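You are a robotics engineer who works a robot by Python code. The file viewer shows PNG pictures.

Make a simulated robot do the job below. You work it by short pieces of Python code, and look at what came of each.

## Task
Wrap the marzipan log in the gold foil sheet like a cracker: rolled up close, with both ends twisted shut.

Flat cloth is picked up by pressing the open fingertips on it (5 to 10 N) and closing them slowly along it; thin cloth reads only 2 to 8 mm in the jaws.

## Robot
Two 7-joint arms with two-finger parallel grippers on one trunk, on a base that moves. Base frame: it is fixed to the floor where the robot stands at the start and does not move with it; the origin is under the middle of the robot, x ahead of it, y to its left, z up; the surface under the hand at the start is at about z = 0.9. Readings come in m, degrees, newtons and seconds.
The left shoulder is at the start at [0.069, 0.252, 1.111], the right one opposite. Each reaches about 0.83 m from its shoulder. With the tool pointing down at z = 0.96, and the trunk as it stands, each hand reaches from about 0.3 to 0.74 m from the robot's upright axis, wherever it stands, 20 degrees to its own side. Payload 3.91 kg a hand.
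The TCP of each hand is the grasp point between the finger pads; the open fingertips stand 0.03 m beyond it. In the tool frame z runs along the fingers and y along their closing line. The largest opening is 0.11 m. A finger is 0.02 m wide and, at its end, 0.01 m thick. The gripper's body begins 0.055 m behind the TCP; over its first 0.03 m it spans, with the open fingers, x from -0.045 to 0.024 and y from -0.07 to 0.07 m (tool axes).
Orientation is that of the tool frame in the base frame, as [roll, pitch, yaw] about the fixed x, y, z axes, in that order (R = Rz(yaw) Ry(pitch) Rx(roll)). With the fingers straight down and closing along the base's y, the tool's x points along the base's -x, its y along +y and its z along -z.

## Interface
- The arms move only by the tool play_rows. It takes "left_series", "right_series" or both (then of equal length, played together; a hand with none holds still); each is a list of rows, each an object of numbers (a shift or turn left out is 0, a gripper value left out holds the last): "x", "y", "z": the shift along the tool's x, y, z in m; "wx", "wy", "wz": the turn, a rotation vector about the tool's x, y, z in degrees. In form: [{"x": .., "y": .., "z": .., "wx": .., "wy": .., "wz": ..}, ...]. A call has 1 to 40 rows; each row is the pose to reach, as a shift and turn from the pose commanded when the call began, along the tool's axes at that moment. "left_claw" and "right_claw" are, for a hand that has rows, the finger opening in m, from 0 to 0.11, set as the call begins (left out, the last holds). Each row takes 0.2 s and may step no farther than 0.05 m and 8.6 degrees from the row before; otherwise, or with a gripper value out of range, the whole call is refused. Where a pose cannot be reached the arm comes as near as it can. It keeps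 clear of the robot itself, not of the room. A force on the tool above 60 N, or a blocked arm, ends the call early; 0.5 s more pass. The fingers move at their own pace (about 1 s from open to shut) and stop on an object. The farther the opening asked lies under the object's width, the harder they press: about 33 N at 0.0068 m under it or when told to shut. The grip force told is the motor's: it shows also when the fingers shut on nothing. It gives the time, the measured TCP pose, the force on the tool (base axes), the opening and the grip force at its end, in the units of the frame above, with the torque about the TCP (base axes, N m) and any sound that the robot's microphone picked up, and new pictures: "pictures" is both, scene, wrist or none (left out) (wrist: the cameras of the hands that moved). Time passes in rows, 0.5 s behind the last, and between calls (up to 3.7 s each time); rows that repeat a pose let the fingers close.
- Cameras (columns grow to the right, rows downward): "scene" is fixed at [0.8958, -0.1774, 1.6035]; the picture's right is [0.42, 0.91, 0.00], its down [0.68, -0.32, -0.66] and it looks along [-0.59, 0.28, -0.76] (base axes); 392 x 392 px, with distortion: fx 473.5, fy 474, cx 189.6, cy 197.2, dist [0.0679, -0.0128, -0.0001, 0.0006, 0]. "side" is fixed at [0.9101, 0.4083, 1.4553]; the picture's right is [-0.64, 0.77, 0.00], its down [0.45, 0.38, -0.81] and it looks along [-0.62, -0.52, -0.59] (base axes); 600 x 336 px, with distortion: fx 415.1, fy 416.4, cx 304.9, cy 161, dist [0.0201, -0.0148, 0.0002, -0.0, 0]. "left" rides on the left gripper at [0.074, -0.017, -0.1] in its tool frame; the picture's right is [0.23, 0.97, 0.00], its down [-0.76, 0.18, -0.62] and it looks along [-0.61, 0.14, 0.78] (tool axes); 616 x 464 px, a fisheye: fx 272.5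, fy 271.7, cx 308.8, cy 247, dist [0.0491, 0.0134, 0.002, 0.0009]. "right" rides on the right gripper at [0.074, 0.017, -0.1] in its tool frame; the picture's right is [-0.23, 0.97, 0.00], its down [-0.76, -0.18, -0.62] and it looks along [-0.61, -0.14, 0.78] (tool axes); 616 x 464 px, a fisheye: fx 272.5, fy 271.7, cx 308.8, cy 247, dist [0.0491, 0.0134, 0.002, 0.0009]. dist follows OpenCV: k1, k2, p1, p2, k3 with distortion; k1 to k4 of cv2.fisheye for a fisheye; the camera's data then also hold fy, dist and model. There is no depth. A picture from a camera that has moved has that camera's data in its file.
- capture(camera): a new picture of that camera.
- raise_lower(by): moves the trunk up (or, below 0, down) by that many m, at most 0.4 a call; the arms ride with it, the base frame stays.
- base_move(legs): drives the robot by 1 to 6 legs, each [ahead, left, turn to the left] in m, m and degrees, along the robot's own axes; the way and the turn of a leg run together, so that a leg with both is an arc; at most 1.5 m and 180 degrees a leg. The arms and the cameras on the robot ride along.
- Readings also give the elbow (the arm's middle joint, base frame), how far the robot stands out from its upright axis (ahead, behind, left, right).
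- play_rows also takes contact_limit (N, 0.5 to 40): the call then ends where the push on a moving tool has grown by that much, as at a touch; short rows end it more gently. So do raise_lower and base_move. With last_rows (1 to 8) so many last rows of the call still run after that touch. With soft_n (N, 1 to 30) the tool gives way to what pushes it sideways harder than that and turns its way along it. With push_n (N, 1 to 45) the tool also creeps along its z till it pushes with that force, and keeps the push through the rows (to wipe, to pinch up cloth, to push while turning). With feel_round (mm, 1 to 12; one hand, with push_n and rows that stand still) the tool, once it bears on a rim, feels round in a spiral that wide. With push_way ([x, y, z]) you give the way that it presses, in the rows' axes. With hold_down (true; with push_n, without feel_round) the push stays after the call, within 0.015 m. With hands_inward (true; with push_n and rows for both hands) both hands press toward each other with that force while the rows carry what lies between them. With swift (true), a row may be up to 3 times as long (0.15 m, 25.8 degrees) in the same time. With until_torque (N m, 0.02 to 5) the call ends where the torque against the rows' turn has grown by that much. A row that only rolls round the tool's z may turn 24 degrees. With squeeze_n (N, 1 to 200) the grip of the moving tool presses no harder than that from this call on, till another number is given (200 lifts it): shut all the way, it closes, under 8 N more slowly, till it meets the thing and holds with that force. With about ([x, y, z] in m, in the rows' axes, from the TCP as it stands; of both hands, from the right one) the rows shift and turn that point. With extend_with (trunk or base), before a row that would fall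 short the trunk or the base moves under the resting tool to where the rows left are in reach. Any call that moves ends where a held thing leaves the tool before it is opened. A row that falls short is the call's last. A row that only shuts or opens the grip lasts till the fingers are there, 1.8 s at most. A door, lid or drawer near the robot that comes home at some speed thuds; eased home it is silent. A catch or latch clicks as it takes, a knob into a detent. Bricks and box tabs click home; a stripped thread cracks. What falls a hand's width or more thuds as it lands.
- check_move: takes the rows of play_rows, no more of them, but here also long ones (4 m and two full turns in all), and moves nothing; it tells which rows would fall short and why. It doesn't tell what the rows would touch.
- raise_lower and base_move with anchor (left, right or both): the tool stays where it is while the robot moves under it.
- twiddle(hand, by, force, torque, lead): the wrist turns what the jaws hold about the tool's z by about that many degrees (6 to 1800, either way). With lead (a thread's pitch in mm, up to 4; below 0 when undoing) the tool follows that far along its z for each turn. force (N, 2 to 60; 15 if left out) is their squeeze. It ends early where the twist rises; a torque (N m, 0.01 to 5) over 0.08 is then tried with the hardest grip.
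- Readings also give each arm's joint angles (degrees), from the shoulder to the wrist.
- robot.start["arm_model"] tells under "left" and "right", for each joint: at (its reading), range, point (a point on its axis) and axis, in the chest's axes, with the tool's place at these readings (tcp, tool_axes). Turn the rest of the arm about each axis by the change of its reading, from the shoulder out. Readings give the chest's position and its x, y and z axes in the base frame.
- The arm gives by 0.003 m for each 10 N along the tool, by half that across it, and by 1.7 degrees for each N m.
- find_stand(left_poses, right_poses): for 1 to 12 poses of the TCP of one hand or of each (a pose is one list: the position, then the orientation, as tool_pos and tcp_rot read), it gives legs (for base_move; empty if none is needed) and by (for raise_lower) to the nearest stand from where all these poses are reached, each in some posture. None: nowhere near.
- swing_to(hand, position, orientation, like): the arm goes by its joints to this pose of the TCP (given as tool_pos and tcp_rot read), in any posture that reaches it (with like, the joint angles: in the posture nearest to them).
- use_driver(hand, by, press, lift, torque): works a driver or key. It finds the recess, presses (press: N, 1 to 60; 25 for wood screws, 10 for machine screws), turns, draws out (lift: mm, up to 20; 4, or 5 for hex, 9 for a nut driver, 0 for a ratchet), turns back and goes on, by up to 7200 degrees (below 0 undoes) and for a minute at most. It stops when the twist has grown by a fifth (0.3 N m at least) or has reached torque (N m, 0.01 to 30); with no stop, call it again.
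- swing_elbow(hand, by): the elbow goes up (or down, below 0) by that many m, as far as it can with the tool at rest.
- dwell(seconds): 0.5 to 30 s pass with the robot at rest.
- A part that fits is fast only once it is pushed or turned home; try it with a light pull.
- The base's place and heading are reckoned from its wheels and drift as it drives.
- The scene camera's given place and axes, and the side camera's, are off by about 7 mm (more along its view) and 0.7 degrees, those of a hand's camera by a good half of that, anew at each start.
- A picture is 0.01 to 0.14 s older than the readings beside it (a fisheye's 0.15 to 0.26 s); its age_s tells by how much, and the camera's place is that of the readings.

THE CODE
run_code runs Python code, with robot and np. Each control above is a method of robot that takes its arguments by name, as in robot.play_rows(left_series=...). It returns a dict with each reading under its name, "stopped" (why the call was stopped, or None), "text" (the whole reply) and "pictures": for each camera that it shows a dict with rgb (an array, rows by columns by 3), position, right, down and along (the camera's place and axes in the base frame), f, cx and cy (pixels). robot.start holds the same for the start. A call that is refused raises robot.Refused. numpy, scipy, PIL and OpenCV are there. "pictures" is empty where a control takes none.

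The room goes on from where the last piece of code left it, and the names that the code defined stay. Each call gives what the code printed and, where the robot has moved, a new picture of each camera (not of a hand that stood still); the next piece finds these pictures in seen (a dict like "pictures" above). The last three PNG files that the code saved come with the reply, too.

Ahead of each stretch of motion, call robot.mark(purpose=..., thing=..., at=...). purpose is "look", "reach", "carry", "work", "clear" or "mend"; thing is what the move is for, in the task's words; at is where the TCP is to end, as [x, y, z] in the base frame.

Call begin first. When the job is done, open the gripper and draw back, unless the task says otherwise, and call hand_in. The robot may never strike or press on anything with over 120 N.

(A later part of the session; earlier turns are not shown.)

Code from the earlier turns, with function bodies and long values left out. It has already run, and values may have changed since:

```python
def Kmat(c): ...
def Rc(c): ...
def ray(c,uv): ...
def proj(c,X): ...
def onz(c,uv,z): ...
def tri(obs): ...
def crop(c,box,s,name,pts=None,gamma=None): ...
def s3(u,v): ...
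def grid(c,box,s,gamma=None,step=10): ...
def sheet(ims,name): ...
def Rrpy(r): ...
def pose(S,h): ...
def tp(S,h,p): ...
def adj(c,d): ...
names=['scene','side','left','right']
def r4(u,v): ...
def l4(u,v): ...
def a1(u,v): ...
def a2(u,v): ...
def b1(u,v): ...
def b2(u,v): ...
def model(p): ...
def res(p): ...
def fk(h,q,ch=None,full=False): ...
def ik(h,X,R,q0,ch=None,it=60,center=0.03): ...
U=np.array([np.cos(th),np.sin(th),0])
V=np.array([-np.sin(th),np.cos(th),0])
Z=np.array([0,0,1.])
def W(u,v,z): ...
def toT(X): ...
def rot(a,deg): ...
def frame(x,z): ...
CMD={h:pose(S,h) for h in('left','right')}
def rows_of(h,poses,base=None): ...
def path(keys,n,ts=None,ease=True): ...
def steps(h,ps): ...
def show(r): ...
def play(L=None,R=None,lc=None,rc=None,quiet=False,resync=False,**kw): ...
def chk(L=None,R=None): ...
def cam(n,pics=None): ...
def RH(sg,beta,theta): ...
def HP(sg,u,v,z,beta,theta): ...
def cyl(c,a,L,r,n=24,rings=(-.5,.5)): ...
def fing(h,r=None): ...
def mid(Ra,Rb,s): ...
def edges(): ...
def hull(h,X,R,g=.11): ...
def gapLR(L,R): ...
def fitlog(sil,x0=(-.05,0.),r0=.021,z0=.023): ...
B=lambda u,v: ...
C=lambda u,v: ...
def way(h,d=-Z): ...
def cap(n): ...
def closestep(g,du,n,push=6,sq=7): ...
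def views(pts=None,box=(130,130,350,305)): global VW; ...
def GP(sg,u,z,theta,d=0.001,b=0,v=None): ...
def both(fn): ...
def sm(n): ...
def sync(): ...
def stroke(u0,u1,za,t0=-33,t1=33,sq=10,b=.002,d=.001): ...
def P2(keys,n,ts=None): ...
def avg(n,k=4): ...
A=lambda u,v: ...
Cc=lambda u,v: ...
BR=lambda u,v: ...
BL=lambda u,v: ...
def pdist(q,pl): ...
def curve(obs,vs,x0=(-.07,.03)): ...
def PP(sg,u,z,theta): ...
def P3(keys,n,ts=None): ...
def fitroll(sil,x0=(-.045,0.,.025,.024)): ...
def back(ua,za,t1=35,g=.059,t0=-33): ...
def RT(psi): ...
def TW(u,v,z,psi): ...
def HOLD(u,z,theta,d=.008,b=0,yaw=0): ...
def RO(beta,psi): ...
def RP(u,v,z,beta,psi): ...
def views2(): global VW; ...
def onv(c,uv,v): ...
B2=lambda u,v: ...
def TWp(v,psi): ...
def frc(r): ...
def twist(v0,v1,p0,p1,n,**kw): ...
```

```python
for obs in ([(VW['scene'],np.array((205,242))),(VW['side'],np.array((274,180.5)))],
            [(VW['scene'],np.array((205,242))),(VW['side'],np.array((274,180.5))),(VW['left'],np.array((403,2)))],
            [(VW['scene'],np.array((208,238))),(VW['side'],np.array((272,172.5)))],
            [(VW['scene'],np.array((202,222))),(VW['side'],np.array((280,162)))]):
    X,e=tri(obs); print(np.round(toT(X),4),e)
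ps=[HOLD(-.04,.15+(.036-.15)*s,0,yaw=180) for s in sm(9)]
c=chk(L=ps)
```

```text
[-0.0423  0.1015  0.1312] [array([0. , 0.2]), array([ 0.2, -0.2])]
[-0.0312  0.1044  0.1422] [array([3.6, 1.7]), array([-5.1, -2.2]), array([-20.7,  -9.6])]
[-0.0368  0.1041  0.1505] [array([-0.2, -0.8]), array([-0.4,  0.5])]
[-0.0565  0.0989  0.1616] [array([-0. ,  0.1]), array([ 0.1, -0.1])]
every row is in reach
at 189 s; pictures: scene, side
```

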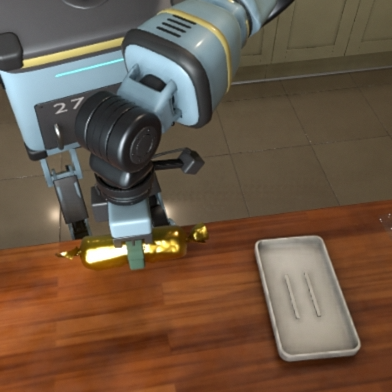

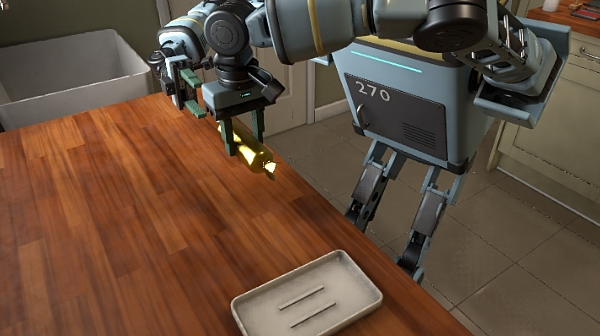

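```python
robot.mark(purpose='carry',thing='wrapped marzipan log',at=[float(x) for x in HOLD(-.02,.025,0,yaw=180)[0]])
r=play(L=[HOLD(-.04+.02*s,.15+(.034-.15)*s,0,yaw=180) for s in sm(8)]); frc(r)
r=play(L=[HOLD(-.02,z,0,yaw=180) for z in np.arange(.032,.0185,-.002)],contact_limit=2.5); frc(r)
VW={n:cap(n) for n in names}
sheet([grid(VW['scene'],(30,220,270,370),4,.7,50),grid(VW['side'],(170,110,340,260),4,.7,50)],'a.png')
```

```text
t 191.4 stopped None
left tcp [ 0.5279 -0.0833  0.9532] tipT [-0.0182 -0.0014  0.0252] rpy [179.7, 0.2, 73.9] F [0.2, 0.0, -3.1] M [-0.01, 0.03, -0.01] gap 0.045 16.2 q [140.4, -10.3, -122.6, 66.0, -52.4, 69.0, 136.5]
right tcp [ 0.4449 -0.2994  1.0487] tipT [-0.038  -0.2019  0.1506] rpy [90.2, 1.7, 163.7] F [0.2, -0.7, -0.2] M [-0.04, 0.02, -0.03] gap 0.0602 0.1 q [110.8, 87.8, -96.4, 112.8, 5.0, 49.2, 162.3]
left F uvz [ 0.2  0.1 -3.1] M uvz [-0.02  0.03 -0.01] 0.045 16.2
right F uvz [ 0.4 -0.6 -0.2] M uvz [-0.04  0.01 -0.03] 0.0602 0.1
t 193.5 stopped stopped in row 6 (left hand): the force on the tool changed by as much as was asked; the commanded pose now lies on the row's line, as far along as the tool got
left tcp [ 0.5272 -0.0811  0.9446] tipT [-0.0195  0.0006  0.0166] rpy [179.7, 0.1, 73.9] F [-0.7, 0.5, -1.9] M [0.04, -0.01, -0.01] gap 0.045 16.0 q [139.8, -10.2, -123.1, 66.4, -52.8, 68.2, 136.8]
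right tcp [ 0.4449 -0.2994  1.0486] tipT [-0.038  -0.2019  0.1505] rpy [90.2, 1.6, 163.7] F [0.8, -0.3, -0.1] M [0.05, 0.03, 0.02] gap 0.0602 0.0 q [110.8, 87.8, -96.4, 112.8, 5.1, 49.2, 162.2]
left F uvz [-0.8  0.3 -1.9] M uvz [ 0.04  0.   -0.01] 0.045 16.0
right F uvz [ 0.9 -0.1 -0.1] M uvz [0.04 0.04 0.02] 0.0602 0.0
at 194 s; pictures: scene, left, side, a.png
```

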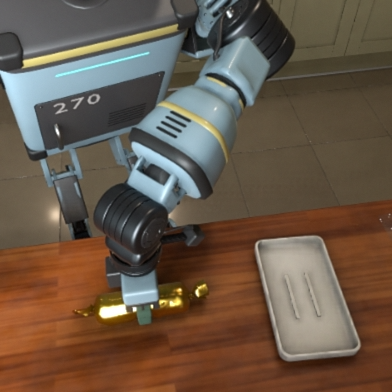

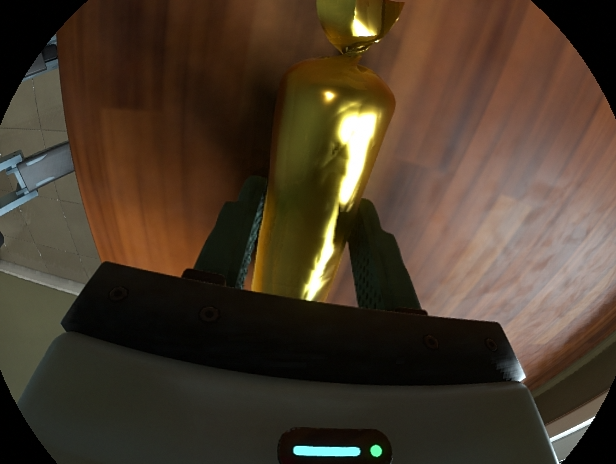

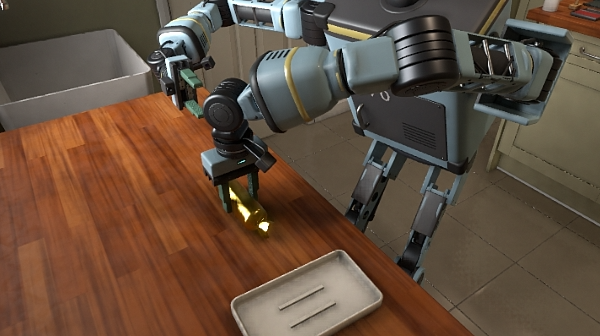

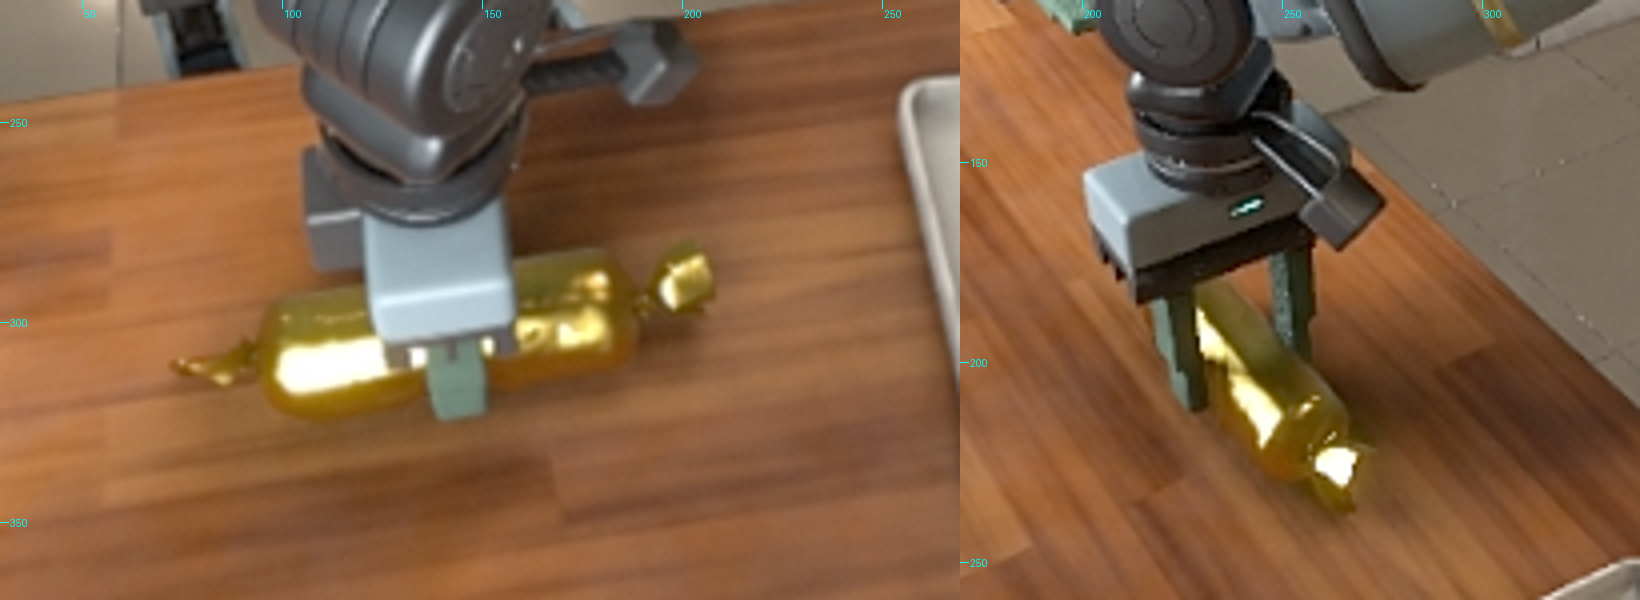

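```python
X0,R0=CMD['left']
ps=[(X0,R0)]*3
for s in sm(11):
    side=np.clip((s-.3)/.7,0,1)**1.5
    ps.append((X0+Z*.17*s+V*.05*side-U*.03*side,R0))
c=chk(L=ps)
robot.mark(purpose='clear',thing='wrapped marzipan log',at=[float(x) for x in ps[-1][0]])
r=play(L=ps,lc=.064); frc(r)
VW={n:cap(n) for n in names}
sheet([grid(VW['scene'],(50,240,240,370),5,.7,50),grid(VW['side'],(180,140,310,270),5,.7,50)],'a.png')
```

```text
every row is in reach
t 197.0 stopped None
left tcp [ 0.5118 -0.0266  1.1135] tipT [-0.0494  0.0487  0.1855] rpy [179.7, 0.1, 73.9] F [-0.9, 0.3, -0.4] M [0.01, 0.0, 0.02] gap 0.0638 0.1 q [155.4, 0.8, -114.7, 71.6, -46.8, 83.1, 133.7]
right tcp [ 0.4448 -0.2994  1.0486] tipT [-0.0381 -0.202   0.1505] rpy [90.2, 1.7, 163.7] F [-0.2, -0.2, -0.6] M [-0.01, 0.02, 0.03] gap 0.0602 0.0 q [110.8, 87.8, -96.4, 112.8, 5.1, 49.2, 162.2]
left F uvz [-0.9  0.  -0.4] M uvz [0.01 0.   0.02] 0.0638 0.1
right F uvz [-0.1 -0.2 -0.6] M uvz [-0.02  0.02  0.03] 0.0602 0.0
at 197 s; pictures: scene, left, side, a.png
```

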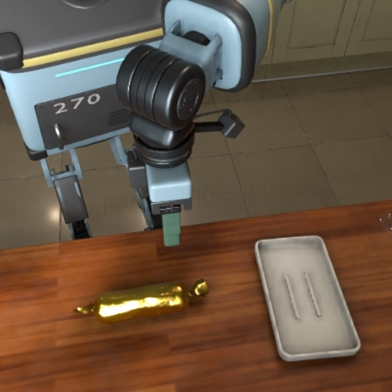

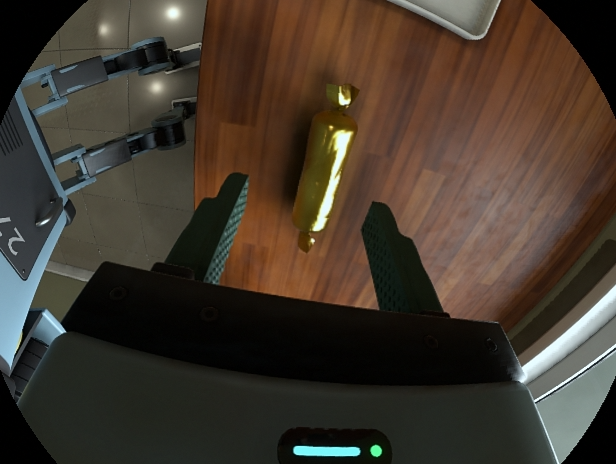

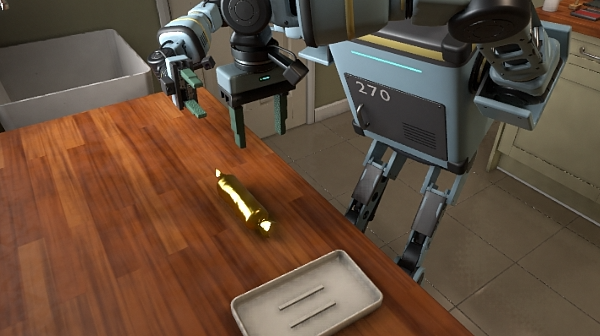

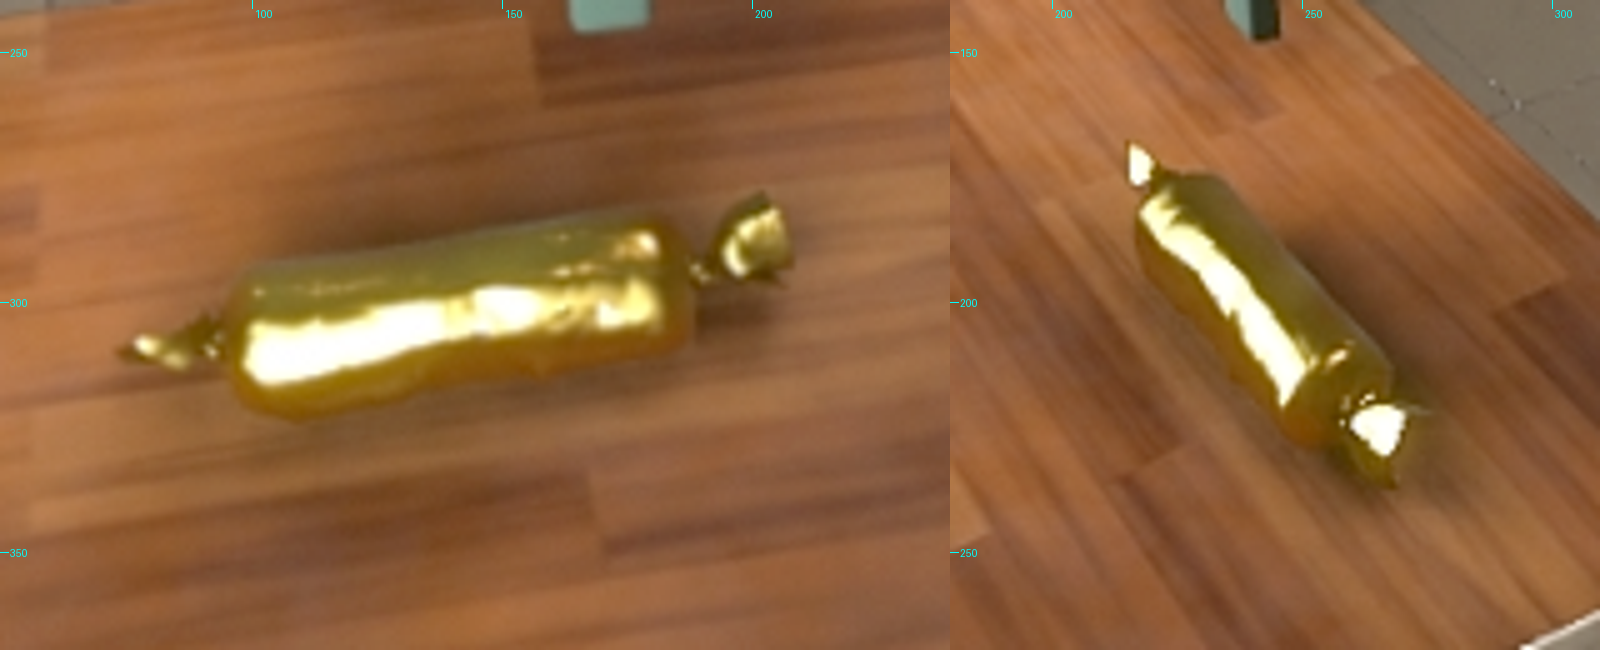

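```python
V1=VW; VW={n:cap(n) for n in names}
st=robot.start['pictures']
sheet([grid(VW['left'],(260,70,400,265),4,.6,50),grid(VW['right'],(180,60,340,255),4,.6,50)],'a.png')
sheet([grid(st['scene'],(0,200,392,392),2,.8,50),grid(VW['scene'],(0,200,392,392),2,.8,50)],'b.png')
def cen(c,box):
    a=c['rgb'][box[1]:box[3],box[0]:box[2]].astype(float); m=(a[...,1]>.72*a[...,0])&(a[...,2]<.5*a[...,1])|(a.sum(2)>640)
    y,x=np.nonzero(m); return round(x.mean()+box[0],2),round(y.mean()+box[1],2),len(x)
print(cen(V1['scene'],(60,265,230,335)),cen(VW['scene'],(60,265,230,335)))
print(cen(V1['left'],(280,75,365,260)),cen(VW['left'],(280,75,365,260)))
```

```text
(np.float64(141.07), np.float64(298.38), 1771) (np.float64(141.07), np.float64(298.41), 1762)
(np.float64(325.03), np.float64(165.84), 4131) (np.float64(324.89), np.float64(166.12), 4052)
at 197 s; pictures: a.png, b.png
```

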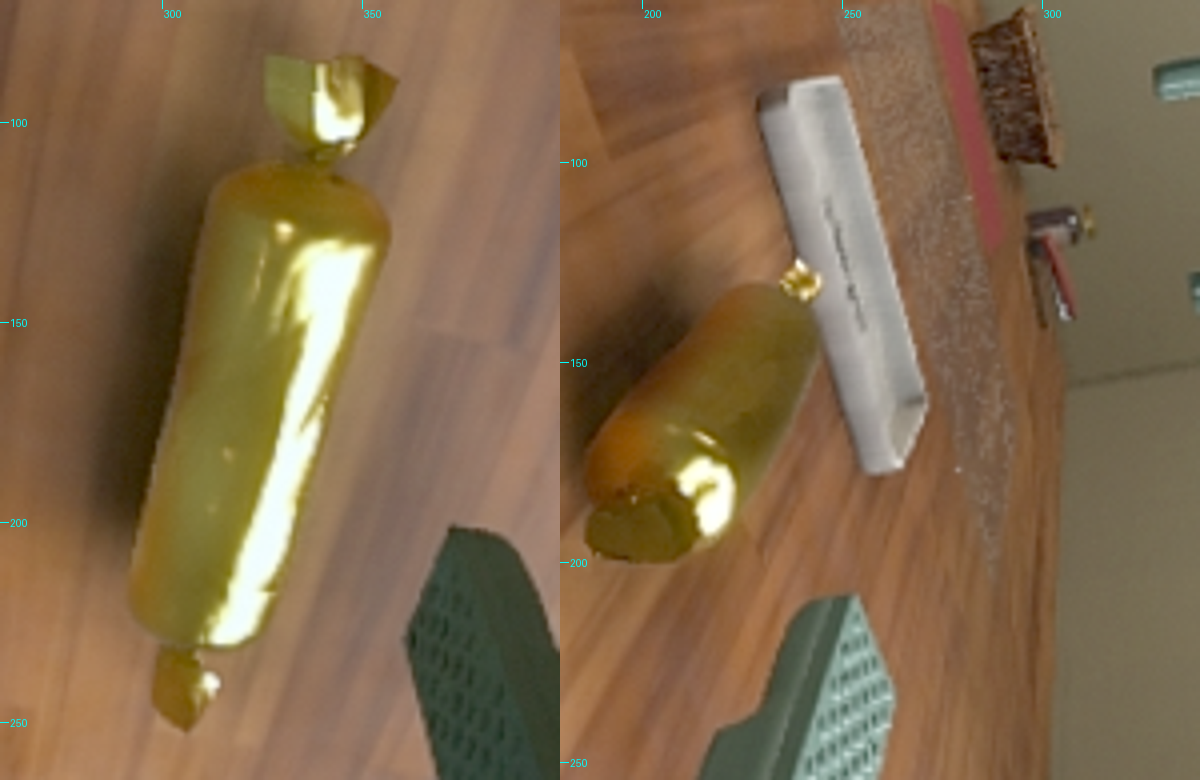

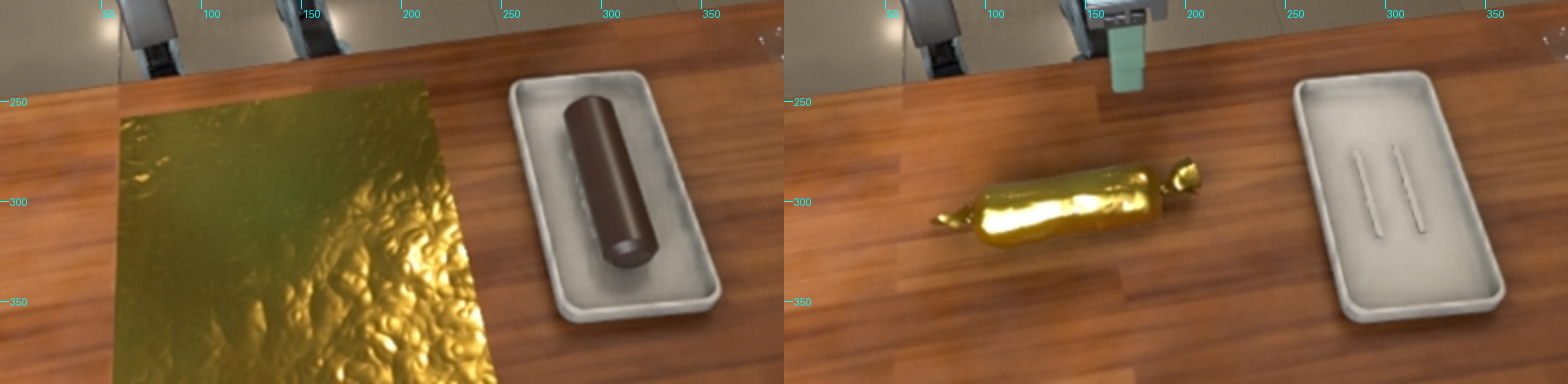

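Request:
hand_in()

```text
Handed in.
```

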